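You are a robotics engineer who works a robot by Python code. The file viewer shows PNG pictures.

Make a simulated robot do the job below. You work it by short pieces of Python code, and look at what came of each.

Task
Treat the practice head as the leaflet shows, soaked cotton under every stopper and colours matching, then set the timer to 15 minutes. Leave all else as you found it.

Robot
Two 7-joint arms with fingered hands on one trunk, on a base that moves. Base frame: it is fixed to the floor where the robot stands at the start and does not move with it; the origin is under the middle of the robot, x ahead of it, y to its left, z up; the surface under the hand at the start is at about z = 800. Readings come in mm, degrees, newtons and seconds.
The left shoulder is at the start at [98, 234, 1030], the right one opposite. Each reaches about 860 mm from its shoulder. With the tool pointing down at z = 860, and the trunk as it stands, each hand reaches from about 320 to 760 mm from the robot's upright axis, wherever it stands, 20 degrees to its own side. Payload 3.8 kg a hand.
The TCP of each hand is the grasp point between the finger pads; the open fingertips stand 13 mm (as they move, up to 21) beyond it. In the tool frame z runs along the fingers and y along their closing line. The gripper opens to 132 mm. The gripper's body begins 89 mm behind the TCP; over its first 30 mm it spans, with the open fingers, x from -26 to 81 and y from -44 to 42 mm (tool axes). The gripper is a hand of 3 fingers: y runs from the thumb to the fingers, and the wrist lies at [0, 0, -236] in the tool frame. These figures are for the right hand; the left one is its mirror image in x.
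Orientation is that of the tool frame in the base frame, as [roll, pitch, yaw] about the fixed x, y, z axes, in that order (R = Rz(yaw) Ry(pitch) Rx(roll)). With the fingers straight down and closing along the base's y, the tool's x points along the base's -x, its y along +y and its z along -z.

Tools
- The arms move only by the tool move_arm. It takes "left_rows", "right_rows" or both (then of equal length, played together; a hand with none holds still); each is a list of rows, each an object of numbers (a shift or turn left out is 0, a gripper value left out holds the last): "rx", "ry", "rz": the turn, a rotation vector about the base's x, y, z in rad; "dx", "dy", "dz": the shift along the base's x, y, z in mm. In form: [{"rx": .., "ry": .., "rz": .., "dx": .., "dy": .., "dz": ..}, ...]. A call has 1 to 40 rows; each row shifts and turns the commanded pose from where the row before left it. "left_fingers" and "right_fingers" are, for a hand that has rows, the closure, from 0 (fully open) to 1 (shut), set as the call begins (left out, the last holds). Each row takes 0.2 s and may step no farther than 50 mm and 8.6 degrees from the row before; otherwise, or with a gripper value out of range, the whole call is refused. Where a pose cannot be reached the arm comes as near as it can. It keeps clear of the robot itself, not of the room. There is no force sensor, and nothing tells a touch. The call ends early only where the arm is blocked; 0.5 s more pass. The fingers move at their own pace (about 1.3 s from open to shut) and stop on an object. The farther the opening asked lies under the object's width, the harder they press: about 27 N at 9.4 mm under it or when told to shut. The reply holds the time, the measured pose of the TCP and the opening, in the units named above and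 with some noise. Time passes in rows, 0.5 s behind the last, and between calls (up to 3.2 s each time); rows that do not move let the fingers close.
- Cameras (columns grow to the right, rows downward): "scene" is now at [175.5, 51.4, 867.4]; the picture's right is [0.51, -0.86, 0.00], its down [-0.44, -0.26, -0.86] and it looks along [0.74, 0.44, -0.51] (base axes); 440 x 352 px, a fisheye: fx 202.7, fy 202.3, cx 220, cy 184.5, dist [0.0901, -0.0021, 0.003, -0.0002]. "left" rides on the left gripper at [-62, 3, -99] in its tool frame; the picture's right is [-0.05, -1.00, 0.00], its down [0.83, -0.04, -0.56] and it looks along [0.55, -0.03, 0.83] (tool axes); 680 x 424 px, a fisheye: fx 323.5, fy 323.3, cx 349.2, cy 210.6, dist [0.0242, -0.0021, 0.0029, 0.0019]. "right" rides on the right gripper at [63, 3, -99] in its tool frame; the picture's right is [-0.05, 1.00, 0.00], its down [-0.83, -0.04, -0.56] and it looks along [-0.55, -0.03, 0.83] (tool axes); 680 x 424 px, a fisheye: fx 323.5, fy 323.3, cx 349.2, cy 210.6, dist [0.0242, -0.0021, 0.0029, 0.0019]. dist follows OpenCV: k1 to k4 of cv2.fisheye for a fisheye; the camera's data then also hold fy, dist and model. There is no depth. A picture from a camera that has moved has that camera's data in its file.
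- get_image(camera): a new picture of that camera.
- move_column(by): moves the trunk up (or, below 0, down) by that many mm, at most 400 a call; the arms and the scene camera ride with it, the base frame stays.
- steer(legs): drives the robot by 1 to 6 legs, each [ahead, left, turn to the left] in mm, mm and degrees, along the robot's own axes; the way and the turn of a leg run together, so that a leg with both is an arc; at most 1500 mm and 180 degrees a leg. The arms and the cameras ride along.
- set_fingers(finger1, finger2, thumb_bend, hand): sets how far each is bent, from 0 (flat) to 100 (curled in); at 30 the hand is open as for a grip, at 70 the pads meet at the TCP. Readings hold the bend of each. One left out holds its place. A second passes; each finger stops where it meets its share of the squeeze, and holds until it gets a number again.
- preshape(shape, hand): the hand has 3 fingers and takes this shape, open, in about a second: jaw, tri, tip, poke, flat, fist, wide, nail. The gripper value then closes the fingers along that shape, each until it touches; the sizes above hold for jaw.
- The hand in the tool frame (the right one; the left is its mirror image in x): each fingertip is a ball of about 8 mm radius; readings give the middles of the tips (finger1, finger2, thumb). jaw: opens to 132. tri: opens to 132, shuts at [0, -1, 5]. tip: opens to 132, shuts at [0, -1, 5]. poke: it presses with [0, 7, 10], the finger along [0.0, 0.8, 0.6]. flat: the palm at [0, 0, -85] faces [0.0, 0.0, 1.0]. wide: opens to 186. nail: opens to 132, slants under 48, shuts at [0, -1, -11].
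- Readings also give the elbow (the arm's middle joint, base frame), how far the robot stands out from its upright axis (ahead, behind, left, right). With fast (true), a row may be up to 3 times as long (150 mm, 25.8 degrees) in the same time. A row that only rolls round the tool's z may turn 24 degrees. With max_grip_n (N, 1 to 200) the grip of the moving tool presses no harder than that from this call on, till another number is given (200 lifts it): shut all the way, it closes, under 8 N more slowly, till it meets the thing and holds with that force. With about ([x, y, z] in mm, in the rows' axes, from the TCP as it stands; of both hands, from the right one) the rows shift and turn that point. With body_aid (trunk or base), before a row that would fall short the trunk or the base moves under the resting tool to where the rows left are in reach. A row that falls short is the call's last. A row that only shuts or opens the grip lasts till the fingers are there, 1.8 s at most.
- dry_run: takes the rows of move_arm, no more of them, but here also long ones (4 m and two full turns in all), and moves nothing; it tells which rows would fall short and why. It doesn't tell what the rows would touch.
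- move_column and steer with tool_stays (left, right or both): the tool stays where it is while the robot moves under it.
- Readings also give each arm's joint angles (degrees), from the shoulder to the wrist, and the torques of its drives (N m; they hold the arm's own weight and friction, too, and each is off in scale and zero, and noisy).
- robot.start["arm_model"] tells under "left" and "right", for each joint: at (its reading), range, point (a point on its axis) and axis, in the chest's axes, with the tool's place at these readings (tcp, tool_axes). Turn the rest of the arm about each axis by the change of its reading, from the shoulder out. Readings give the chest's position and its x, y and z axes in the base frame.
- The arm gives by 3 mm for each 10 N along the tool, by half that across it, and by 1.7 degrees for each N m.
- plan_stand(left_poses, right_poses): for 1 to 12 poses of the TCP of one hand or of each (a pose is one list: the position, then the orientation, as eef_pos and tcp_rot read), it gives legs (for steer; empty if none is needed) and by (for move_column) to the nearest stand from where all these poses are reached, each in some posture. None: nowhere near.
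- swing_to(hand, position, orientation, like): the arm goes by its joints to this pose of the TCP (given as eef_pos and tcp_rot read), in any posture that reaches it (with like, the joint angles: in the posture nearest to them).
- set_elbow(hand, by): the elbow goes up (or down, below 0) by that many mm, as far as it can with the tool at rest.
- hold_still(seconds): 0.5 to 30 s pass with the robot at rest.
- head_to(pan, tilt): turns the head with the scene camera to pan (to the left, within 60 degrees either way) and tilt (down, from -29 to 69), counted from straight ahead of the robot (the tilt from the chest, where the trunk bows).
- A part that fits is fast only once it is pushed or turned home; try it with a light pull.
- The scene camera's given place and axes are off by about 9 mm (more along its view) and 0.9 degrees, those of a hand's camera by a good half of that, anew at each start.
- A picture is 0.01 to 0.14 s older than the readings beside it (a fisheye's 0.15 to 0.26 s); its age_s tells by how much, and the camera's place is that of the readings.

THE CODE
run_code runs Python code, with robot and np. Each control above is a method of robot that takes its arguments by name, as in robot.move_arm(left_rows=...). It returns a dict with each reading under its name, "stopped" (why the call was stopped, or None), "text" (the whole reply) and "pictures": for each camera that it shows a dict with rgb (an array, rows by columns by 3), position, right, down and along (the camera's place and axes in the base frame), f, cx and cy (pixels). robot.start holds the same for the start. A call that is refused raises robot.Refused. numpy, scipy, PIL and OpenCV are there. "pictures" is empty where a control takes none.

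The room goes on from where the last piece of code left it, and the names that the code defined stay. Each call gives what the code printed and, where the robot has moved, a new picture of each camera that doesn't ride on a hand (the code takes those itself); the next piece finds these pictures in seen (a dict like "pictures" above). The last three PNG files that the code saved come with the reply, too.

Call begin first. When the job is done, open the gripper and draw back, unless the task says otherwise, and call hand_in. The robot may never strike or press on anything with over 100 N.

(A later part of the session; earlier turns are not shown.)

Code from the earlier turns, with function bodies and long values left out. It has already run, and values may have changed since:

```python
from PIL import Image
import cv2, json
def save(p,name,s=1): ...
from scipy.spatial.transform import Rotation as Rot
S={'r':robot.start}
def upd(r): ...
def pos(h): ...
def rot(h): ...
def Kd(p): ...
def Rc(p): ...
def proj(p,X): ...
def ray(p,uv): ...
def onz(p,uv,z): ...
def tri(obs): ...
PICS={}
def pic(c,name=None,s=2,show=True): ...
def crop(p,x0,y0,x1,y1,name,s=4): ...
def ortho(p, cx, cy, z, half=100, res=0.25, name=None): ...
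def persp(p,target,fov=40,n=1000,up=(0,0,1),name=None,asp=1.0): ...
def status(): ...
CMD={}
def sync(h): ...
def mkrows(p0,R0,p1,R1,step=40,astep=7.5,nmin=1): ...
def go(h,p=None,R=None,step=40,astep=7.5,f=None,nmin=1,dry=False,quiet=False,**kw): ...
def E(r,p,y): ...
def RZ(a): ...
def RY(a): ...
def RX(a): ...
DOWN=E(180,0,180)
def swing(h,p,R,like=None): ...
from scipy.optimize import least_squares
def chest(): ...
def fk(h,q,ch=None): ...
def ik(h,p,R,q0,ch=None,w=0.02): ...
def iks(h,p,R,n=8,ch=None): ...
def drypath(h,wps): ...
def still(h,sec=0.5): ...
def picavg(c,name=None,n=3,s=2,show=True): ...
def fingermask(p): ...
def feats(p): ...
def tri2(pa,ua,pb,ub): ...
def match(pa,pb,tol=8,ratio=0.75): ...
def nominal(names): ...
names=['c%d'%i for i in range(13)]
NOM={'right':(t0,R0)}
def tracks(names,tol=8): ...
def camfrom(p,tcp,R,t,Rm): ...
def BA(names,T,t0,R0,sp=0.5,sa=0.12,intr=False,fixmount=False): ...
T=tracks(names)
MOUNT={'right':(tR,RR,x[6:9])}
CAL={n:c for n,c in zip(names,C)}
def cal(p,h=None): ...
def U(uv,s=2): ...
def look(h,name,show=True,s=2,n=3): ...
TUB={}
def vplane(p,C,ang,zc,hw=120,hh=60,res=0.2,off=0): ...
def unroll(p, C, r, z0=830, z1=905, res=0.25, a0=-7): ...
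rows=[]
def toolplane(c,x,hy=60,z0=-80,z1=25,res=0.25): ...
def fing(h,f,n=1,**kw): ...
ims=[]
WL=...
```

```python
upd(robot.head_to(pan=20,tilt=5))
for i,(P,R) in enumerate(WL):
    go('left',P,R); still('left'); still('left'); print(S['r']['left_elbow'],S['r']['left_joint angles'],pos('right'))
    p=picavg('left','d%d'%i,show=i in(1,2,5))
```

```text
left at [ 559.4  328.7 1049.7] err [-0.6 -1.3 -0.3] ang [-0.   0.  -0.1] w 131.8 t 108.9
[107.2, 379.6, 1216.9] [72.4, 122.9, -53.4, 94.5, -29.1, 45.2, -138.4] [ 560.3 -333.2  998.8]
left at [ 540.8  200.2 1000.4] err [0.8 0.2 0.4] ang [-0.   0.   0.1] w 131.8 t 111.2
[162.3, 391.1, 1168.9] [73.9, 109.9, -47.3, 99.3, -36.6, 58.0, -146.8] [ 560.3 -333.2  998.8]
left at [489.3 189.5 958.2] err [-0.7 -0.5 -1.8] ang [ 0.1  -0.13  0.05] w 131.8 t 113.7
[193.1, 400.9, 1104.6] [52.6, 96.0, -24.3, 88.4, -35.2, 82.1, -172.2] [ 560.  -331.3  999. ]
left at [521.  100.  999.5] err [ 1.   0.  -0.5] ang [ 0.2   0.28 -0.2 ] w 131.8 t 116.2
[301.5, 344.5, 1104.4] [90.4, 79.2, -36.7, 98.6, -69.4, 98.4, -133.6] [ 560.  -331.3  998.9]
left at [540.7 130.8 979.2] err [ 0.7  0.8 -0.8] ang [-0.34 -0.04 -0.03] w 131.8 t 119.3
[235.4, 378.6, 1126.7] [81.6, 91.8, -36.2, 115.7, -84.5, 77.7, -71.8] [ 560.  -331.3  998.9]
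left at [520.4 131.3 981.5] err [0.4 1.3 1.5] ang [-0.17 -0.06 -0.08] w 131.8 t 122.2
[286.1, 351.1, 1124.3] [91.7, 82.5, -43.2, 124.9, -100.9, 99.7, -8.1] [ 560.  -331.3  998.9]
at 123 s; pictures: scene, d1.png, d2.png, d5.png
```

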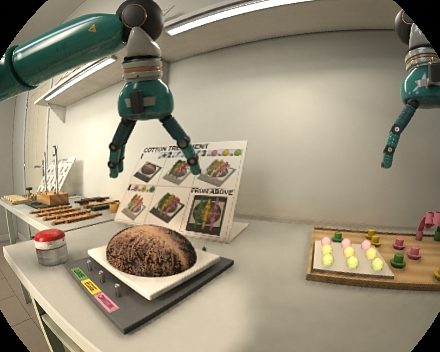

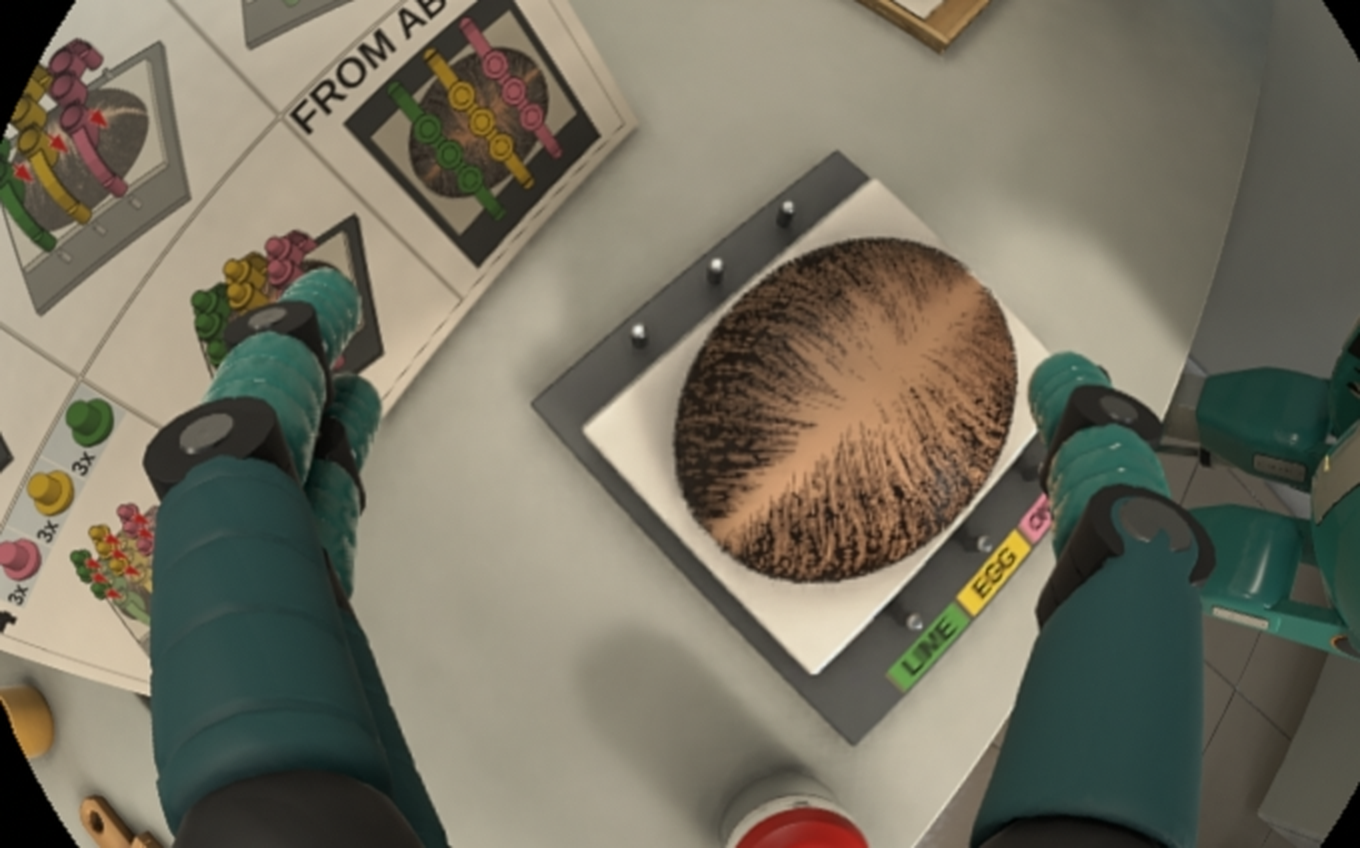

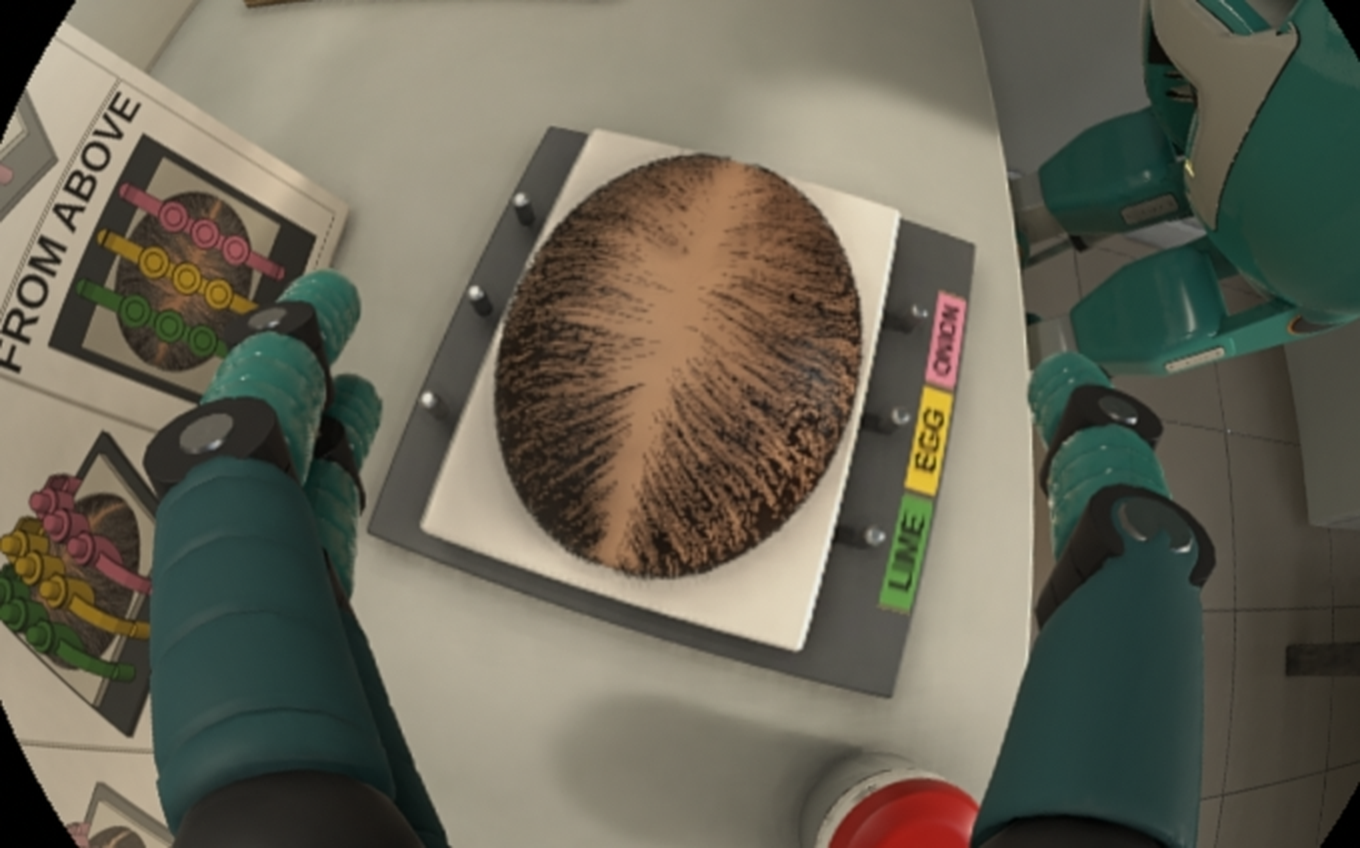

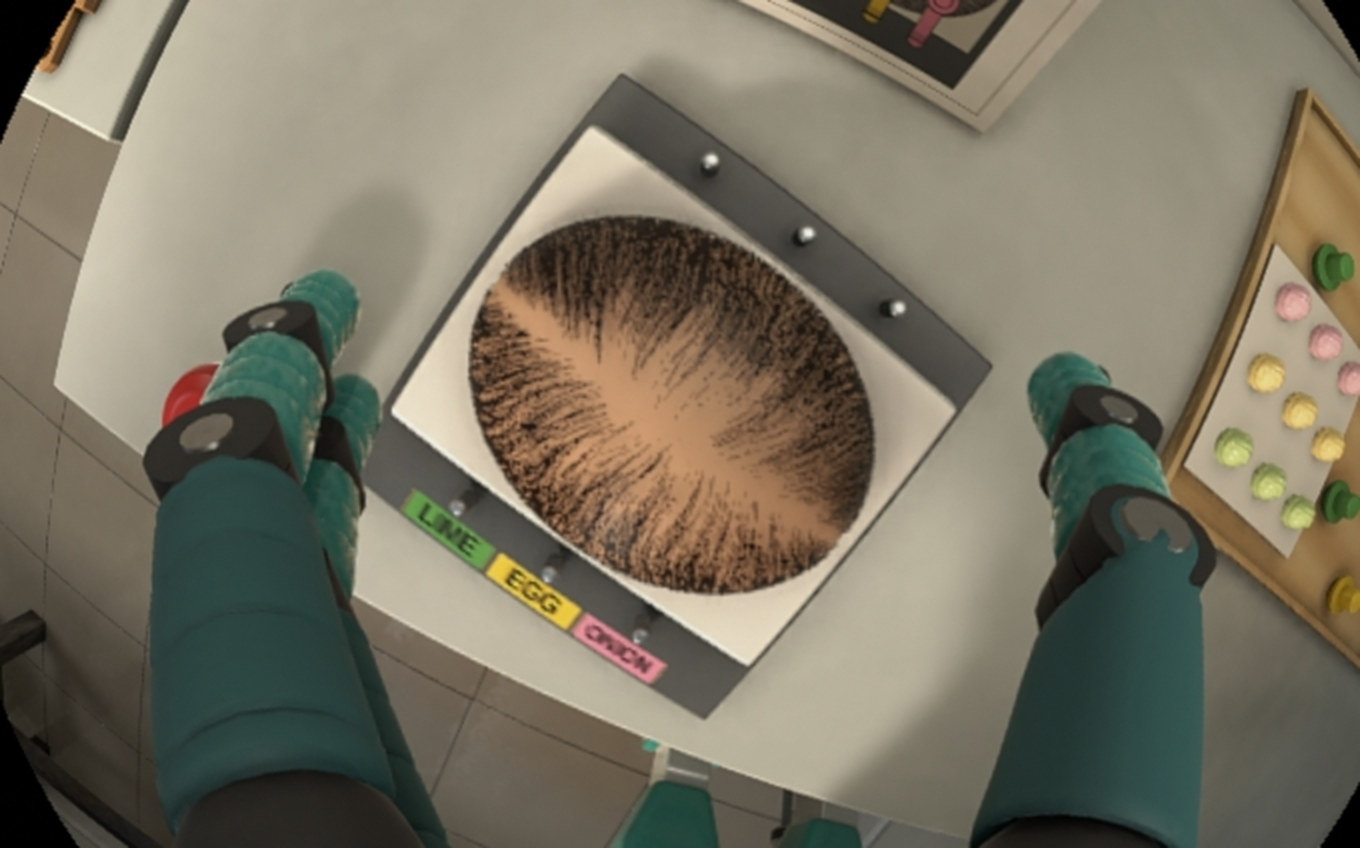

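```python
MX=[];MD=[];MI=[]
for j,g in enumerate(T):
    X,e=tri([(CAL[names[i]],PICS[names[i]]['kp'][a]) for i,a in g])
    if np.abs(e).max()<0.8 and X[2]>790 and X[0]<850:
        ds=np.array([X-CAL[names[i]]['position'] for i,a in g]); ds/=np.linalg.norm(ds,axis=1,keepdims=True)
        if (ds@ds.T).min()<np.cos(np.radians(12)):
            for i,a in g: MX.append(X);MD.append(PICS[names[i]]['des'][a]);MI.append(j)
MX=np.array(MX);MD=np.array(MD);MI=np.array(MI); print(len(set(MI)),len(MX))
def shiftcam(c,d):
    q=dict(c); q['position']=c['position']+d[:3]; M=(Rot.from_rotvec(np.radians(d[3:6])).as_matrix()@Rc(c).T).T; q['right'],q['down'],q['along']=M; return q
def register(p,c,gate=15,verbose=True):
    kp,des=feats(p); uv=proj(c,MX)
    D=np.sqrt(np.maximum((des**2).sum(1)[:,None]+(MD**2).sum(1)[None]-2*des@MD.T,0))
    near=np.linalg.norm(kp[:,None]-uv[None],axis=2)<gate
    D[~near]=1e9; j=D.argmin(1); ok=D[np.arange(len(j)),j]<230
    X=MX[j[ok]];u=kp[ok]; d=np.zeros(6)
    for sc in (4,1,0.3):
        s=least_squares(lambda d:np.r_[(proj(shiftcam(c,d),X)-u).ravel(),d[:3]/30,d[3:]/10],d,loss='cauchy',f_scale=sc); d=s.x
    e=np.linalg.norm(proj(shiftcam(c,d),X)-u,axis=1)
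    if verbose: print('reg n',ok.sum(),'inl',(e<1).sum(),'med',np.round(np.median(e[e<1]),2),'d',d)
    return shiftcam(c,d),d
ln=['d%d'%i for i in range(6)]
t0l,R0l,sd=nominal(ln); NOM['left']=(t0l,R0l); MOUNT['left']=(t0l,R0l,np.array([-.5,-.5,0]))
Ts=[];Rs=[]
for n in ln:
    c=cal(PICS[n]); q,d=register(PICS[n],c); CAL[n]=q
    Ts.append(c['R'].inv().apply(q['position']-c['tcp'])); Rs.append(c['R'].inv()*Rot.from_matrix(Rc(q).T)); print(Ts[-1],np.degrees((Rs[-1]*R0l.inv()).as_rotvec()))
MOUNT['left']=(np.mean(Ts,0),Rot.concatenate(Rs).mean(),np.array([-.5,-.5,0]))
```

```text
635 2935
reg n 166 inl 135 med 0.37 d [-2.18  2.74 -2.7  -0.24 -0.24 -0.11]
[-57.59   4.75 -99.89] [ 0.14 -0.33  0.01]
reg n 190 inl 168 med 0.3 d [-1.    2.87 -2.86 -0.24 -0.03 -0.14]
[-57.63   4.05 -99.22] [ 0.16 -0.22  0.03]
reg n 240 inl 222 med 0.3 d [ 0.66  2.16 -3.28 -0.24  0.11 -0.29]
[-57.87   4.14 -98.68] [ 0.29 -0.24  0.1 ]
reg n 150 inl 138 med 0.26 d [ 0.75  4.01 -1.08 -0.26  0.17 -0.1 ]
[-57.62   4.21 -99.48] [ 0.19 -0.26  0.03]
reg n 141 inl 119 med 0.36 d [-2.94  2.94 -1.3  -0.39 -0.22 -0.1 ]
[-57.57   4.54 -99.66] [ 0.25 -0.38 -0.  ]
reg n 59 inl 50 med 0.25 d [-4.8  -0.21 -2.58 -0.23 -0.36 -0.06]
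[-56.52   4.9  -98.72] [ 0.33 -0.26 -0.08]
at 123 s; pictures: none, as the robot has not moved
```

```python
WLo=[([520,100,1000],RZ(-60)*RY(-45)*DOWN),([500,10,1000],RZ(-70)*RY(-80)*DOWN)]
drypath('left',WLo)
WRo=[([550,-130,940],RZ(110)*DOWN)]
drypath('right',WRo)
```

```text
every row is in reach
every row is in reach
at 123 s; pictures: scene
```

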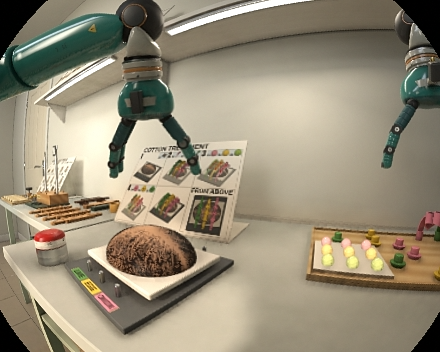

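```python
go('right',[550,-150,960],RZ(110)*DOWN)
for w in WLo: go('left',*w)
fing('right',1-32/132); still('right')
c=look('left','x',show=True)
def toolplane2(c,tcp,R,x,hy=75,z0=-90,z1=25,res=0.25):
    q=dict(c); q['tcp']=tcp;q['R']=R; return toolplane(q,x,hy,z0,z1,res)
a=toolplane2(c,pos('right'),rot('right'),-6)
fing('right',1-18/132); still('right'); c=look('left','x',show=False)
b=toolplane2(c,pos('right'),rot('right'),-6)
Image.fromarray(np.concatenate([a,b],1)).save('a.png');status()
```

```text
right at [ 548.5 -150.9  961.2] err [-1.5 -0.9  1.2] ang [0.06 0.13 0.3 ] w 131.7 t 127.2
left at [ 519.5   99.8 1000.2] err [-0.5 -0.2  0.2] ang [-0.09 -0.05 -0.1 ] w 131.8 t 129.8
left at [ 499.5   11.7 1000.3] err [-0.5  1.7  0.3] ang [-0.01 -0.26 -0.22] w 131.8 t 131.3
w 30.5 tips [[12.1, 24.4, 5.6], [-12.2, 24.2, 5.8], [0.1, -25.0, 4.4]] bend [60.0, 60.0, 61.0] 
w 18.1 tips [[11.5, 14.8, 3.3], [-11.7, 14.3, 4.2], [-0.3, -12.8, 2.3]] bend [67.0, 67.0, 65.0] 
left [499.7, 11.7, 999.9] [179.0, 80.0, 108.9] w 131.8 jaw q [38.0, 89.6, -18.4, 119.9, -16.3, 29.0, -172.6]
right [548.5, -151.4, 961.6] [179.9, 0.1, -70.0] w 17.1 jaw q [119.3, 37.5, -69.7, 80.5, 97.3, -97.9, -129.9]
clock 136.8 stopped None base [21.4, -147.1, 0.2] trunk [-389.0, 92.0]
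at 137 s; pictures: scene, x.png, a.png
```

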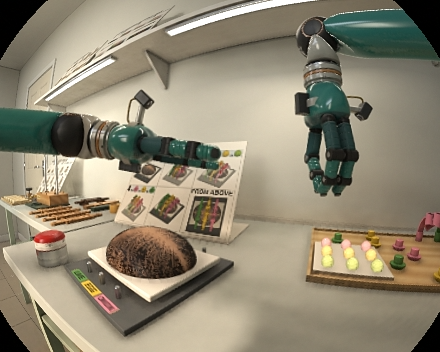

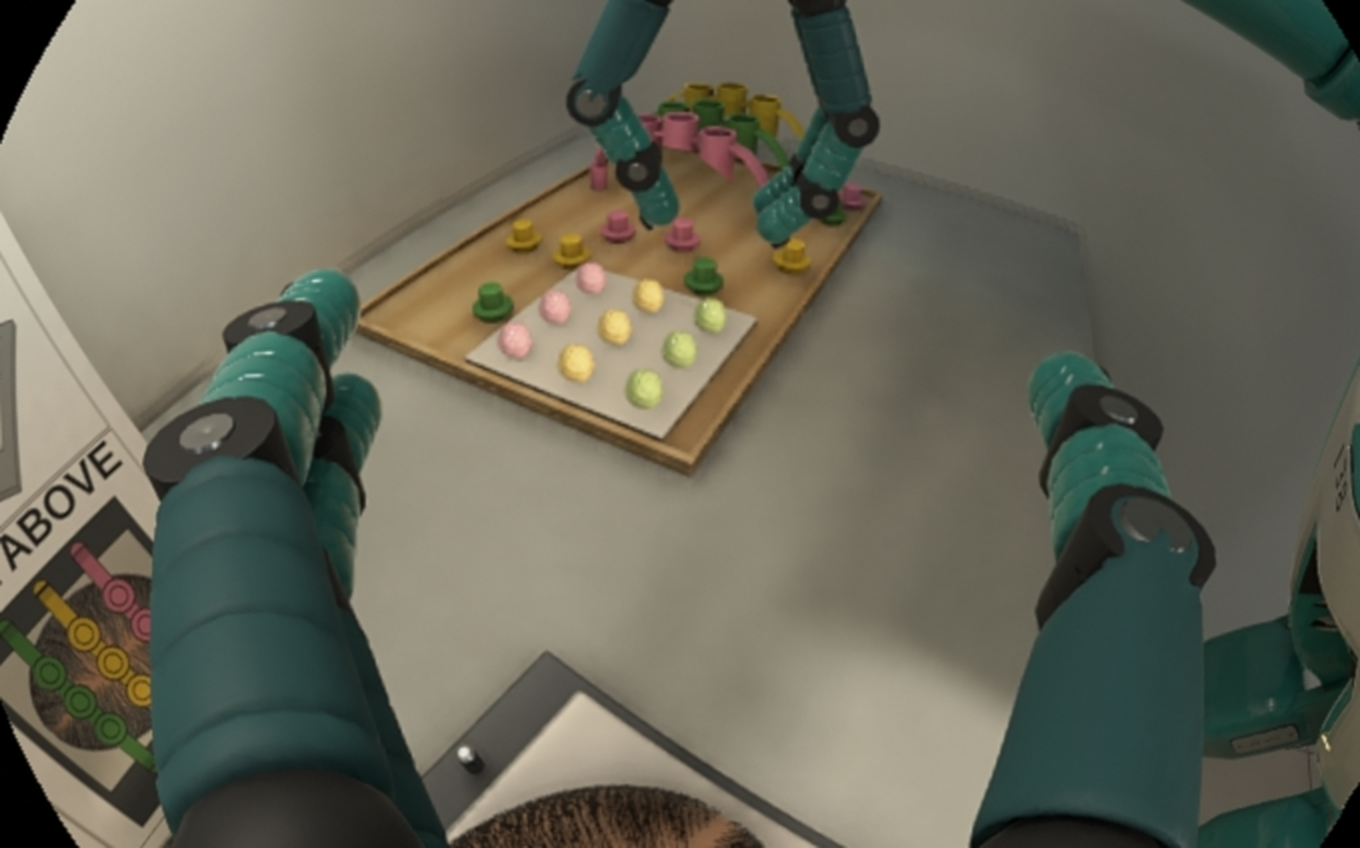

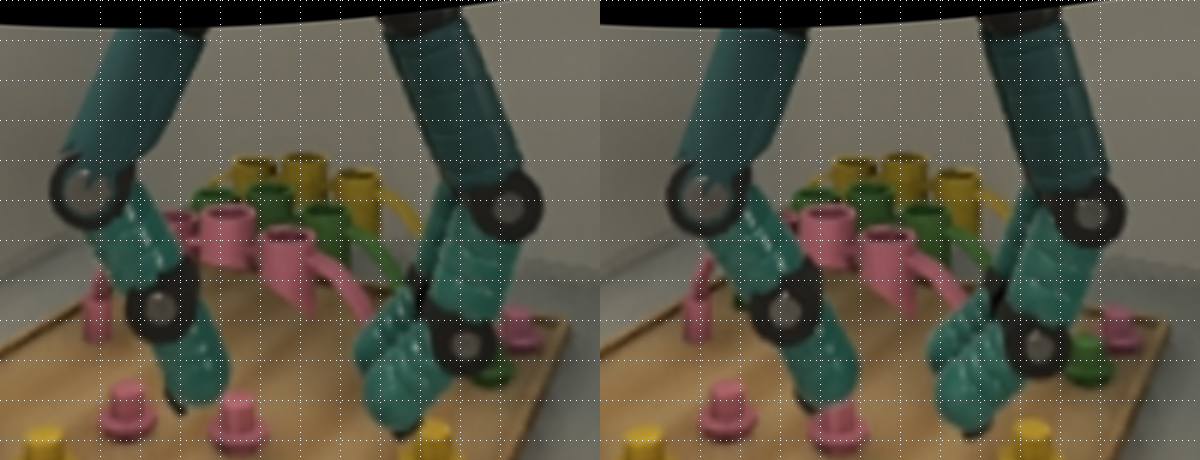

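```python
print(onz(CAL['t4'],[U((700,635)),U((380,622)),U((1000,605)),U((1190,100))],800))
print(onz(CAL['t1'],[U((535,655)),U((310,340)),U((135,10))],800))
print(onz(CAL['x'],[U((1080,232)),U((1095,400))],800), onz(CAL['d2'],[U((1000,130)),U((1030,600))],800),onz(CAL['d5'],[U((57,385)),U((700,745))],800))
st={'Sy0':{'t0':(372,166),'t1':(826,53),'t2':(456,130),'t3':(407,167),'t4':(441,59)},
'Sp0':{'t0':(457,354),'t1':(902,256),'t2':(722,64),'t3':(783,90)},
'Sp1':{'t0':(518,446),'t1':(944,352),'t2':(893,28),'t3':(1031,58)},
'Sg0':{'t0':(542,243),'t1':(999,133)},
'Sg1':{'t0':(190,222),'t1':(560,127),'t2':(511,369),'t4':(460,318)},
'Sp2':{'t0':(127,236),'t1':(451,154),'t2':(519,445),'t4':(462,419)},
'Sg2':{'t0':(809,446),'t1':(1182,322)}}
STO={}
for k,o in st.items():
    X,e=tri([(CAL[n],U(uv)) for n,uv in o.items()]); STO[k]=X; print(k,X,np.abs(e).max())
cb={'g0':((868,136),(1222,40)),'g1':((761,142),(1154,45)),'g2':((650,154),(1076,52)),'y0':((869,248),(1223,136)),'y1':((768,256),(1158,145)),'y2':((665,267),(1085,157)),'p0':((868,348),(1220,226)),'p1':((774,357),(1159,238)),'p2':((679,365),(1089,252))}
COT={}
for k,(a,b) in cb.items():
    X,e=tri([(CAL['t0'],U(a)),(CAL['t1'],U(b))]); COT[k]=X; print(k,X,np.abs(e).max())
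ortho(CAL['t0'],670,-290,818,half=150,res=0.25,name='a.png');
Image.fromarray(vplane(CAL['t3'],STO['Sp0'],-7,820,hw=30,hh=25,res=0.1)).save('b.png')
```

```text
[[ 610.7  -707.32  800.  ]
 [ 402.17 -682.05  800.  ]
 [ 800.   -718.83  800.  ]
 [ 902.42 -423.12  800.  ]]
[[ 867.02 -711.21  800.  ]
 [ 570.21 -686.19  800.  ]
 [ 352.08 -673.63  800.  ]]
[[ 252.12 -669.98  800.  ]
 [ 288.99 -322.05  800.  ]] [[308.53 -44.14 800.  ]
 [332.78 226.04 800.  ]] [[357.28 500.24 800.  ]
 [325.29  43.93 800.  ]]
Sy0 [ 549.78 -380.06  827.52] 1.9
Sp0 [ 645.44 -375.38  828.62] 0.5
Sp1 [ 703.17 -367.2   827.97] 1.7
Sg0 [ 604.78 -317.01  829.58] 0.3
Sg1 [ 536.06 -490.79  827.79] 0.9
Sp2 [ 524.65 -537.38  829.81] 1.4
Sg2 [ 737.33 -222.77  827.52] 0.1
g0 [ 592.1  -174.93  819.73] 0.3
g1 [ 586.96 -219.22  818.98] 0.1
g2 [ 581.49 -264.49  819.29] 0.4
y0 [ 642.13 -180.76  818.77] 0.3
y1 [ 636.89 -225.74  818.78] 0.4
y2 [ 631.63 -270.74  819.48] 0.4
p0 [ 692.47 -186.48  818.79] 0.2
p1 [ 686.34 -231.83  820.45] 0.4
p2 [ 680.84 -276.46  819.96] 0.3
at 137 s; pictures: a.png, b.png
```

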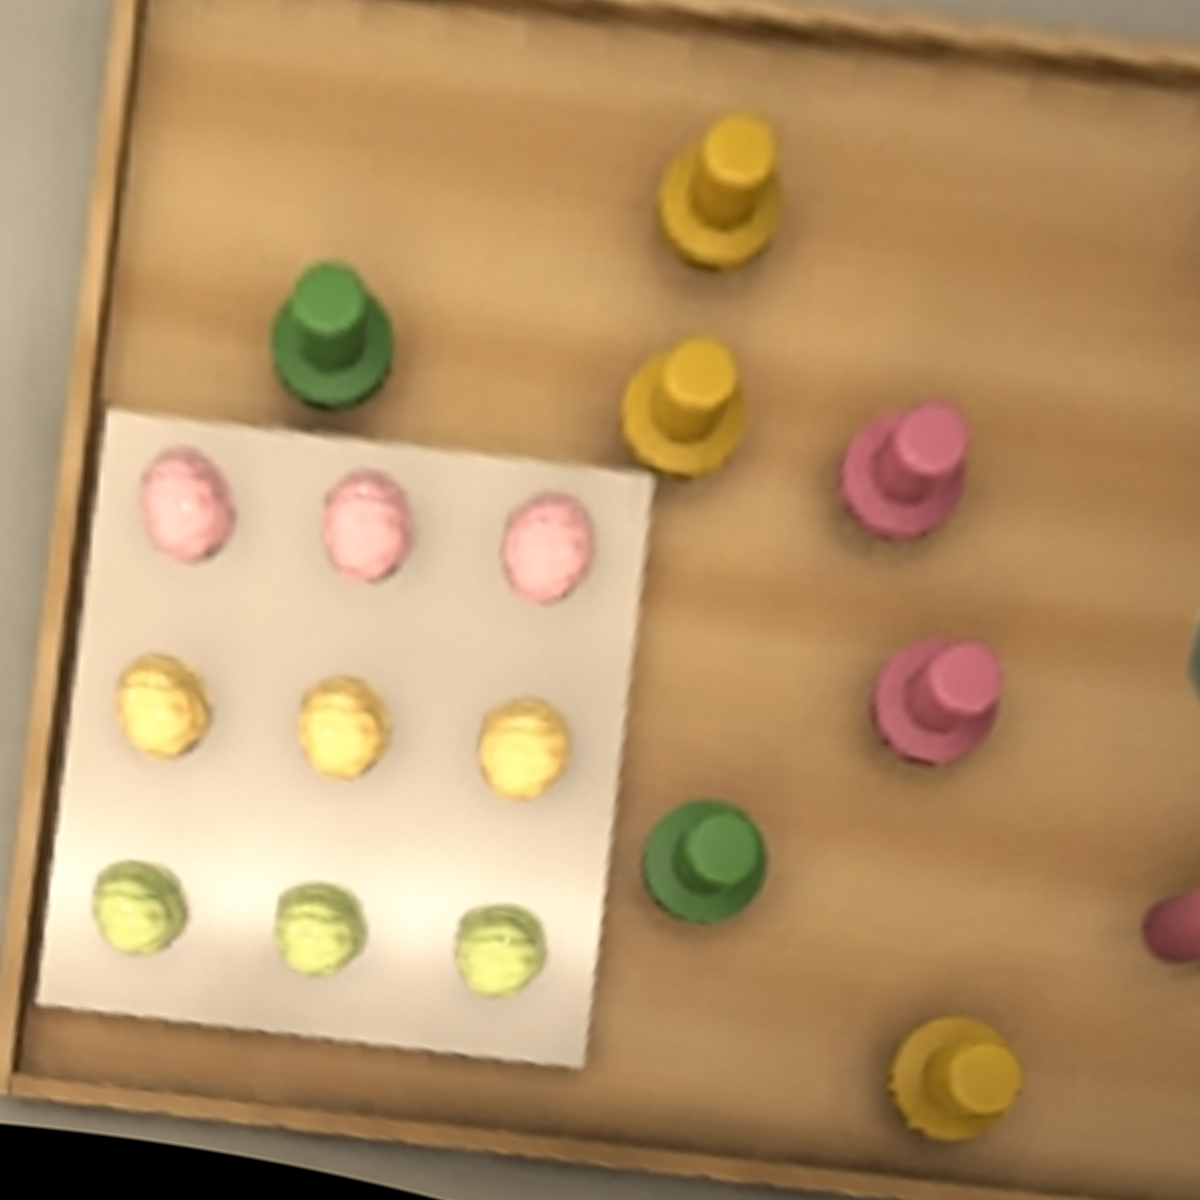

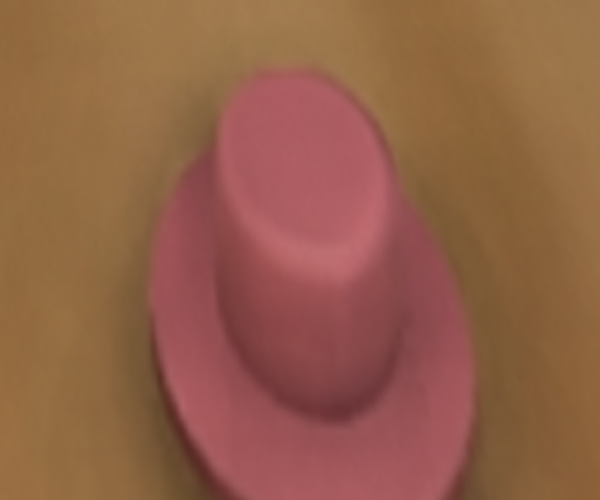

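```python
go('left',[520,200,1020],RZ(-60)*RY(-55)*DOWN)
go('left',[450,330,1050],RZ(-60)*RY(-45)*DOWN)
upd(robot.head_to(pan=0,tilt=69))
p=pic('scene','s5',3); print(p['position'],p['along'])
c=look('left','x'); status()
```

```text
left at [ 521.7  202.6 1018.1] err [ 1.7  2.6 -1.9] ang [-0.   0.  -0.1] w 131.8 t 138.2
left at [ 448.8  332.  1050.2] err [-1.2  2.   0.2] ang [-0.14 -0.16 -0.03] w 131.8 t 139.5
[ 193.4 -149.   893.5] [ 0.54  0.   -0.84]
left [449.3, 331.5, 1050.3] [179.9, 45.2, 119.8] w 131.8 jaw q [-1.6, 90.3, 51.3, 84.1, -51.4, 92.0, -146.9]
right [548.5, -151.4, 961.6] [179.9, 0.1, -70.0] w 17.1 jaw q [119.8, 37.6, -69.5, 80.6, 97.5, -98.3, -129.8]
clock 141.6 stopped None base [21.4, -147.1, 0.2] trunk [-385.0, 97.0]
at 142 s; pictures: scene, s5.png, x.png
```

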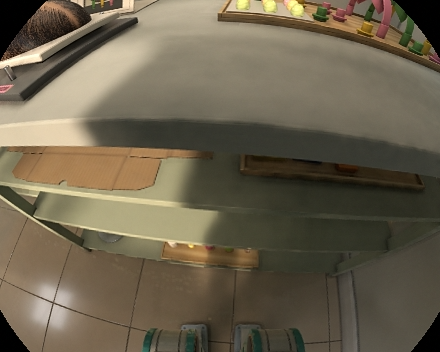

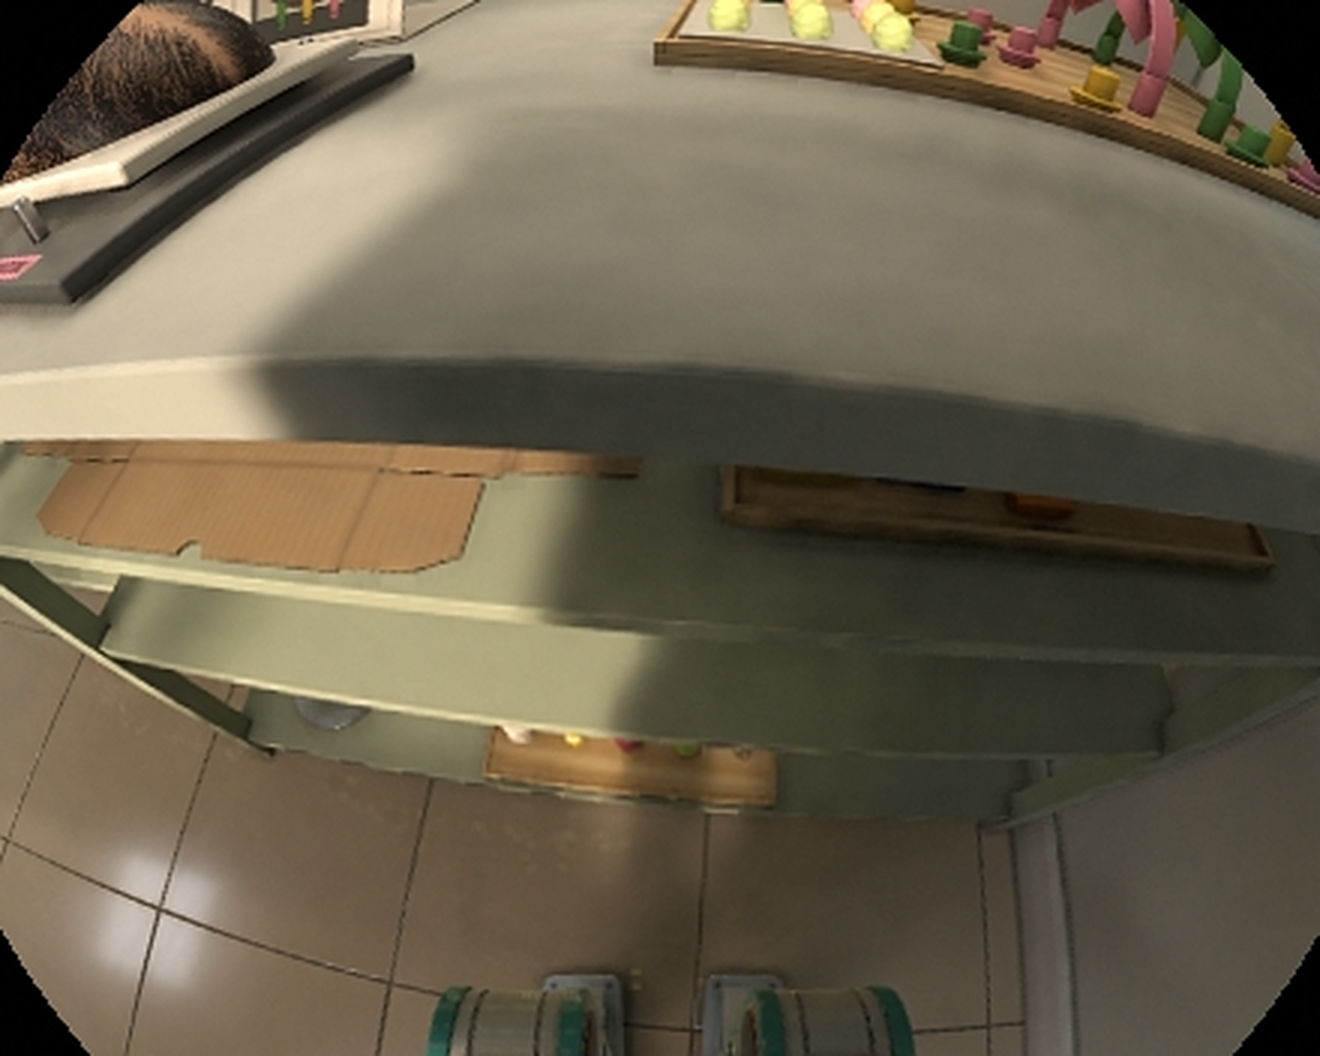

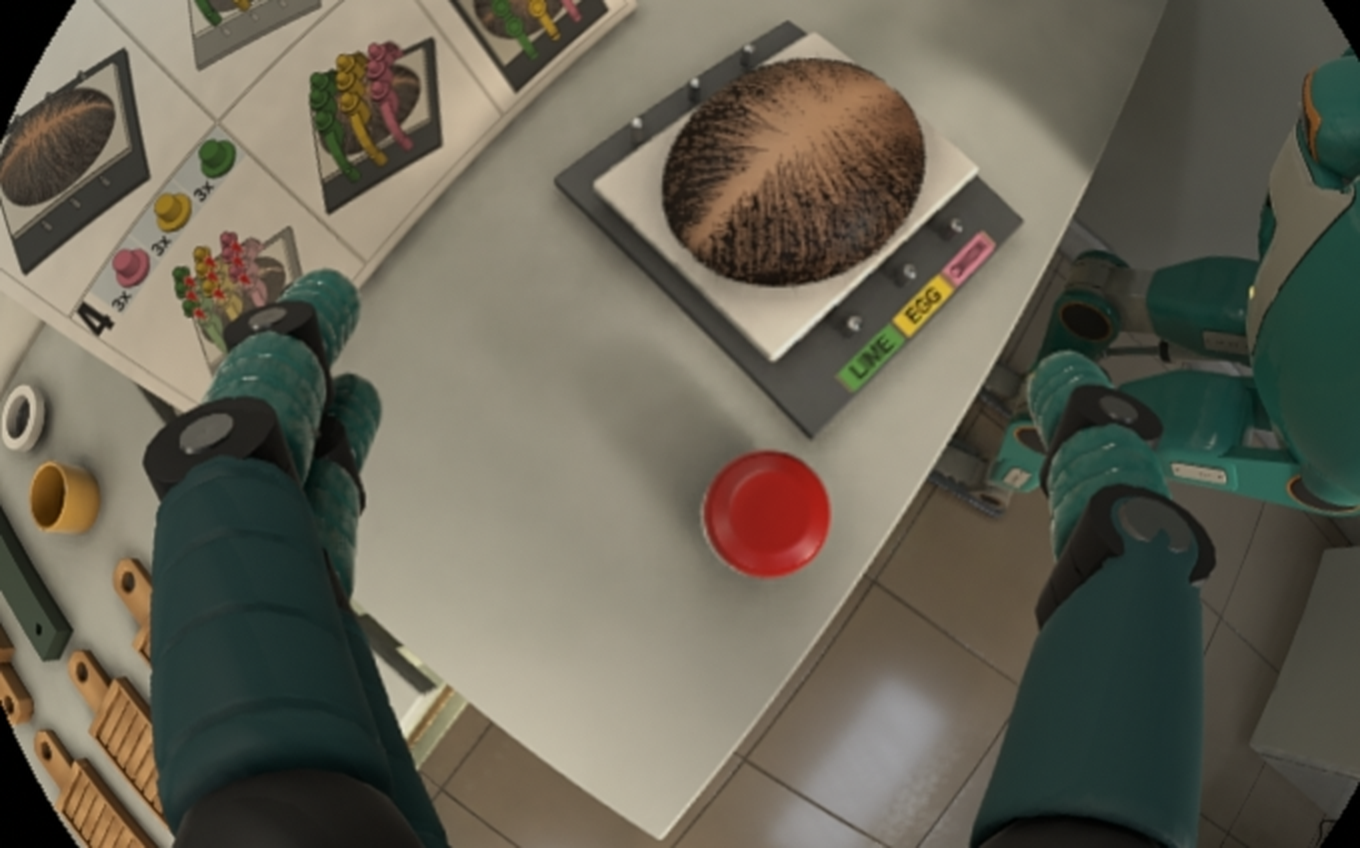

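```python
upd(robot.head_to(pan=0,tilt=5))
go('right',[560,-200,1000],RZ(-7)*DOWN,f=0)
go('left',[500,330,1050],RZ(-60)*RY(-45)*DOWN)
r=upd(robot.steer(legs=[[50,75,8]],tool_stays='both')); status(); print(r['stands out'],r['right_elbow'],r['left_elbow'],r['chest position'])
sync('left');sync('right')
drypath('right',[([680,-453,1020],RZ(-7)*DOWN),([680,-453,900],RZ(-7)*DOWN),([667,-564,1020],RZ(-7)*DOWN),([667,-564,900],RZ(-7)*DOWN),([560,-200,1020],RZ(-7)*DOWN),([507,176,1000],RZ(-14.7)*DOWN),([507,176,900],RZ(-14.7)*DOWN),([445,89,900],RZ(-14.7)*DOWN),([545,166,900],RZ(-14.7)*DOWN)])
```

```text
right at [ 558.  -199.8  999. ] err [-2.   0.2 -1. ] ang [ 0.2  -0.02 -0.3 ] w 131.1 t 146.8
left at [ 499.7  330.5 1051.2] err [-0.3  0.5  1.2] ang [-0.12  0.01 -0.27] w 131.8 t 147.7
left [497.4, 329.1, 1050.1] [179.9, 45.0, 119.8] w 131.8 jaw q [3.5, 109.3, 30.8, 94.6, -34.7, 69.2, -148.1]
right [557.3, -200.7, 1000.4] [179.8, 0.0, 173.1] w 131.1 jaw q [120.3, 74.3, -71.1, 108.1, 108.7, -97.6, -12.0]
clock 150.2 stopped None base [62.4, -73.9, 8.2] trunk [-386.0, 95.0]
[571.0, 280.0, 609.0, 512.0] [437.8, -468.5, 1186.2] [118.5, 485.0, 1178.1] [100.8, -67.3, 1085.7]
every row is in reach
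at 150 s; pictures: scene
```

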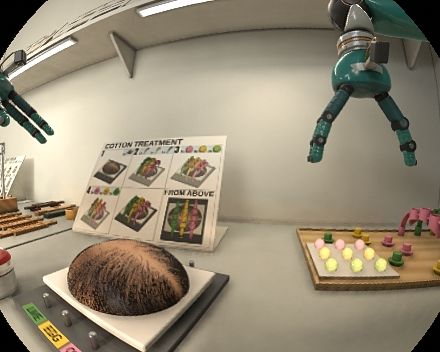

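```python
go('right',[680,-453,985],RZ(-7)*DOWN); print(S['r']['right_elbow'],S['r']['stands out'])
for i in range(5):
    still('right'); p=pic('right',show=False); R2=Rot.from_matrix(Rc(p).T)*NOM['right'][1].inv()
    print(pos('right'),S['r']['right_tcp_rot'],p['position']-R2.apply(NOM['right'][0]),R2.as_euler('xyz',degrees=True),S['r']['chest position'])
for d in ([1,0,0],[1,0,0],[0,1,0],[0,-1,0],[-2,0,0],[0,0,-1],[0,0,1]):
    go('right',CMD['right'][0]+d)
c=look('right','t5')
```

```text
right at [ 679.3 -453.2  984.8] err [-0.7 -0.2 -0.2] ang [0.33 0.26 0.2 ] w 131.1 t 152.3
[395.2, -525.7, 1162.1] [598.0, 280.0, 610.0, 563.0]
[ 679.1 -453.   985.1] [180.0, 0.1, 173.0] [ 679.02 -453.5   984.92] [179.94  -0.02 173.  ] [101.5, -65.8, 1086.6]
[ 679.1 -452.9  985.2] [180.0, 0.1, 173.0] [ 679.04 -453.48  985.03] [179.93  -0.01 173.  ] [101.5, -65.8, 1086.6]
[ 679.1 -452.9  985.1] [180.0, 0.1, 173.0] [ 679.02 -453.49  984.92] [179.93  -0.02 172.99] [101.5, -65.8, 1086.6]
[ 679.1 -452.9  985.1] [180.0, 0.1, 173.0] [ 679.02 -453.49  984.92] [179.93  -0.02 172.99] [101.5, -65.8, 1086.6]
[ 679.1 -452.9  985.1] [180.0, 0.1, 173.0] [ 679.02 -453.48  984.92] [179.93  -0.02 173.  ] [101.5, -65.8, 1086.6]
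right at [ 680.3 -452.   984.8] err [-0.7  1.  -0.2] ang [0. 0. 0.] w 131.1 t 155.3
right at [ 681.6 -452.4  985.6] err [-0.4  0.6  0.6] ang [-0.01 -0.1   0.  ] w 131.1 t 155.9
right at [ 681.9 -451.1  985. ] err [-0.1  0.9  0. ] ang [-0.01 -0.1   0.  ] w 131.1 t 156.2
right at [ 681.9 -450.9  985.7] err [-0.1  2.1  0.7] ang [-0.01 -0.1   0.  ] w 131.1 t 156.7
right at [ 679.5 -451.7  984.5] err [-0.5  1.3 -0.5] ang [-0.01 -0.1   0.  ] w 131.1 t 157.2
right at [ 679.1 -452.8  983.9] err [-0.9  0.2 -0.1] ang [-0.01 -0.1   0.  ] w 131.1 t 157.8
right at [ 678.9 -452.4  985. ] err [-1.1  0.6  0. ] ang [-0.01 -0.1   0.  ] w 131.1 t 158.3
at 159 s; pictures: scene, t5.png
```

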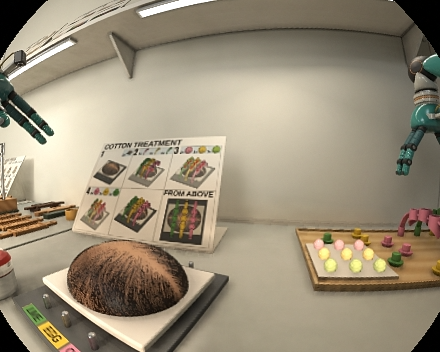

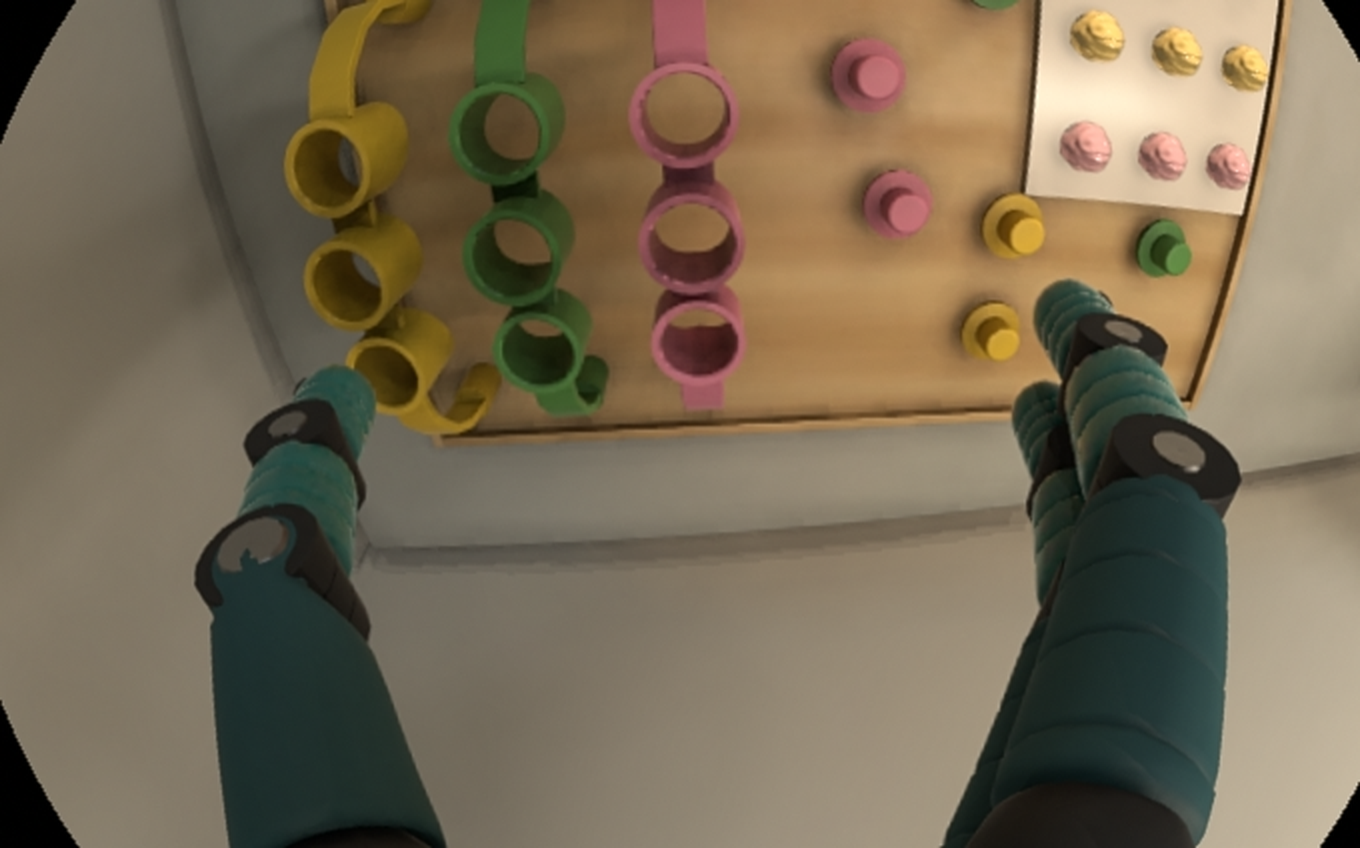

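```python
from scipy.ndimage import map_coordinates, gaussian_filter
from scipy.optimize import minimize
def samp(c,X):
    if 'sm' not in c: c['sm']=[gaussian_filter(c['rgb'][...,k].astype(float),0.5) for k in range(3)]
    uv=proj(c,X.reshape(-1,3))
    return np.stack([map_coordinates(s,[uv[:,1],uv[:,0]],order=1,mode='nearest') for s in c['sm']],-1).reshape(*X.shape[:-1],3)
def ringscore(c,C,radii,R=None,a=None,dr=0.5):
    a=np.radians(np.arange(0,360,5.)) if a is None else np.radians(a)
    u=np.stack([np.cos(a),np.sin(a),0*a],1)
    if R is not None: u=R.apply(u)
    s=0
    for r in radii:
        g=samp(c,C+u*(r+dr))-samp(c,C+u*(r-dr)); s+=np.sqrt(np.linalg.norm(g,axis=1)+1).mean()
    return s
def ringfit(cs,C,radii=(13,16),rng=3,fitz=False,a=None):
    cs=cs if isinstance(cs,list) else [cs]; C=np.array(C,float)
    f=lambda d:-sum(ringscore(c,C+np.r_[d[0],d[1],d[2] if fitz else 0],radii,a=a) for c in cs)
    g=np.arange(-rng,rng+.01,0.75); best=min(((f([x,y,0]),x,y) for x in g for y in g))
    x0=np.array([best[1],best[2]]+([0] if fitz else []))
    s=minimize(f,x0,method='Nelder-Mead',options=dict(xatol=.02,fatol=1e-3,initial_simplex=np.r_[[x0],x0+0.5*np.eye(len(x0))]))
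    return C+np.r_[s.x[0],s.x[1],s.x[2] if fitz else 0]
def overlay(c,circles=(),pts=(),name='o.png',s=3,box=None,ret=False):
    im=np.array(Image.fromarray(c['rgb']).resize((c['rgb'].shape[1]*s,c['rgb'].shape[0]*s),Image.BICUBIC))
    a=np.radians(np.arange(0,360,10.)); u=np.stack([np.cos(a),np.sin(a),0*a],1)
    for cc in circles:
        uu=u if len(cc)<3 else cc[2].apply(u)
        for q in (proj(c,np.array(cc[0])+uu*cc[1])+.5)*s-.5: cv2.circle(im,(int(round(q[0]*16)),int(round(q[1]*16))),14,(0,255,255),-1,cv2.LINE_AA,4)
    for P in pts:
        q=(proj(c,P)[0]+.5)*s-.5; cv2.drawMarker(im,(int(round(q[0])),int(round(q[1]))),(255,255,255),cv2.MARKER_CROSS,10,1)
    if box is not None: im=im[int(box[1]*s):int(box[3]*s),int(box[0]*s):int(box[2]*s)]
    if ret: return im
    Image.fromarray(im).save(name)
for k in TUB:
    a=ringfit([CAL[n] for n in ['t1','t2','t4','t5']],TUB[k],fitz=True,rng=1.5); b=ringfit(CAL['t5'],a); print(k,a,b-a); TUB[k]=a
for c_ in 'PGY':
    d=TUB[c_+'2']-TUB[c_+'0']; print(c_,np.linalg.norm(d),np.degrees(np.arctan2(d[1],d[0])))
overlay(CAL['t5'],[(TUB[k],r) for k in TUB for r in (13,16)],s=4,box=(130,0,400,230))
```

```text
P0 [ 642.7  -448.42  889.37] [-0.48  0.18  0.  ]
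P1 [ 680.54 -452.92  897.44] [-0.16 -0.1   0.  ]
P2 [ 718.39 -457.52  889.38] [-0.27  0.04  0.  ]
G0 [ 636.   -504.61  888.85] [-0.18 -0.03  0.  ]
G1 [ 674.   -509.05  897.  ] [-0.11 -0.09  0.  ]
G2 [ 711.94 -513.49  888.97] [-0.12 -0.01  0.  ]
Y0 [ 629.32 -560.31  897.71] [-0.14 -0.15  0.  ]
Y1 [ 667.3  -565.    904.34] [-0.09 -0.17  0.  ]
Y2 [ 705.44 -569.57  897.45] [ 0.   -0.23  0.  ]
P 76.23089926016979 -6.855610918791831
G 76.45986681637814 -6.666422064475204
Y 76.6787532568986 -6.938759556740751
at 159 s; pictures: o.png
```

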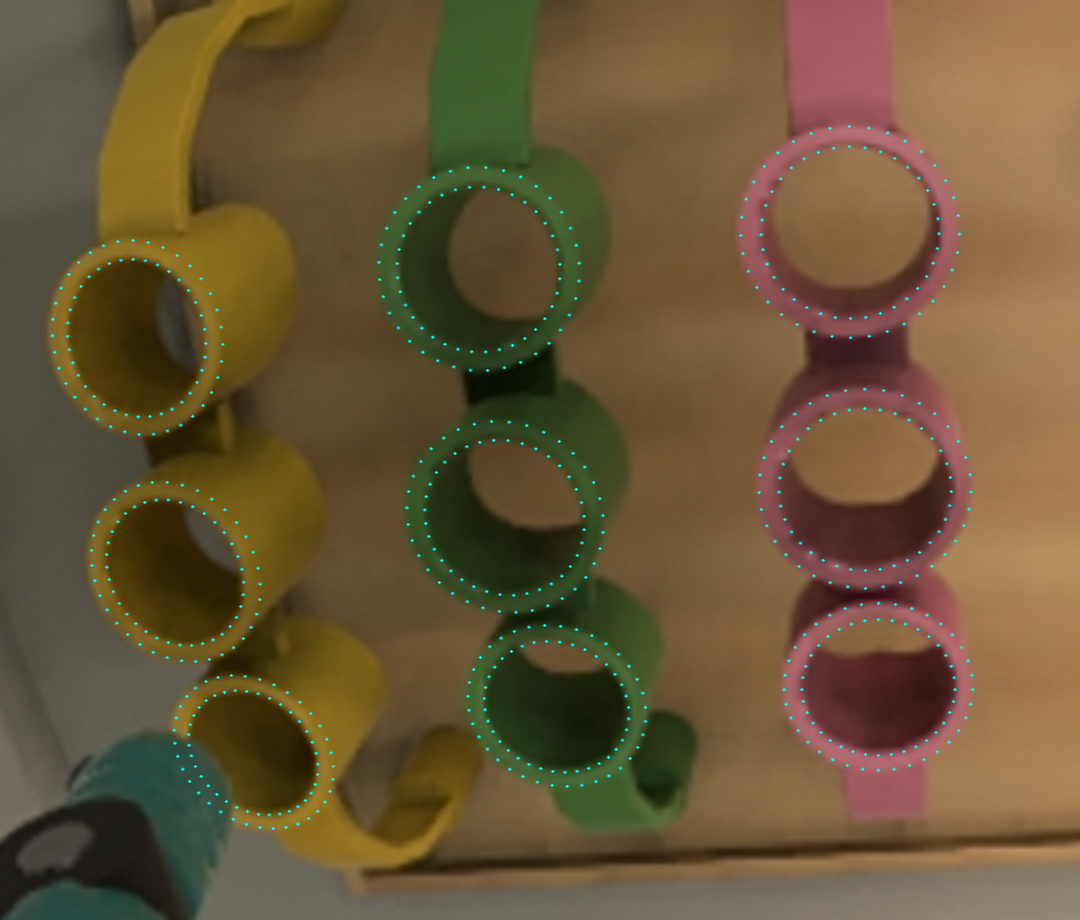

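```python
def uv_(ang): a=np.radians(ang); return np.array([np.cos(a),np.sin(a),0]),np.array([-np.sin(a),np.cos(a),0])
def width(h,w,**kw): return fing(h,1-w/132,**kw)
u,v=uv_(-6.85)
G=(TUB['P0']+TUB['P1'])/2+4.6*v; G[2]=TUB['P0'][2]+0.5
width('right',32)
go('right',G+[0,0,30],RZ(-6.85)*DOWN,step=25)
c=look('right','x',show=False)
print([ringfit(c,TUB[k])-TUB[k] for k in ['P0','P1']], c['tcp']-G, S['r']['right_fingertips'])
go('right',G,step=10)
c=look('right','x'); print(c['tcp']-G,S['r']['right_fingertips'],S['r']['right_elbow'])
print([ringfit(c,TUB[k])-TUB[k] for k in ['P0','P1']])
```

```text
w 31.4 tips [[12.5, 24.0, 5.6], [-11.7, 24.6, 5.3], [-0.6, -24.6, 4.6]] bend [60.0, 60.0, 61.0] 
right at [ 661.4 -444.8  920. ] err [-0.77  1.3   0.13] ang [-0.01 -0.1  -0.15] w 32.1 t 162.5
[array([-0.26, -0.5 ,  0.  ]), array([-0.19, -0.45,  0.  ])] [-0.36  0.55 29.89] [[12.5, 24.0, 5.6], [-11.7, 24.6, 5.3], [-0.6, -24.6, 4.6]]
right at [ 663.6 -445.4  889.1] err [ 1.43  0.7  -0.77] ang [ 0.    0.   -0.15] w 32.1 t 164.0
[ 1.02  1.14 -0.89] [[12.5, 24.0, 5.6], [-11.7, 24.6, 5.3], [-0.6, -24.6, 4.6]] [382.3, -542.3, 1142.1]
[array([-0.48,  0.19,  0.  ]), array([-0.23,  0.2 ,  0.  ])]
at 164 s; pictures: scene, x.png
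```

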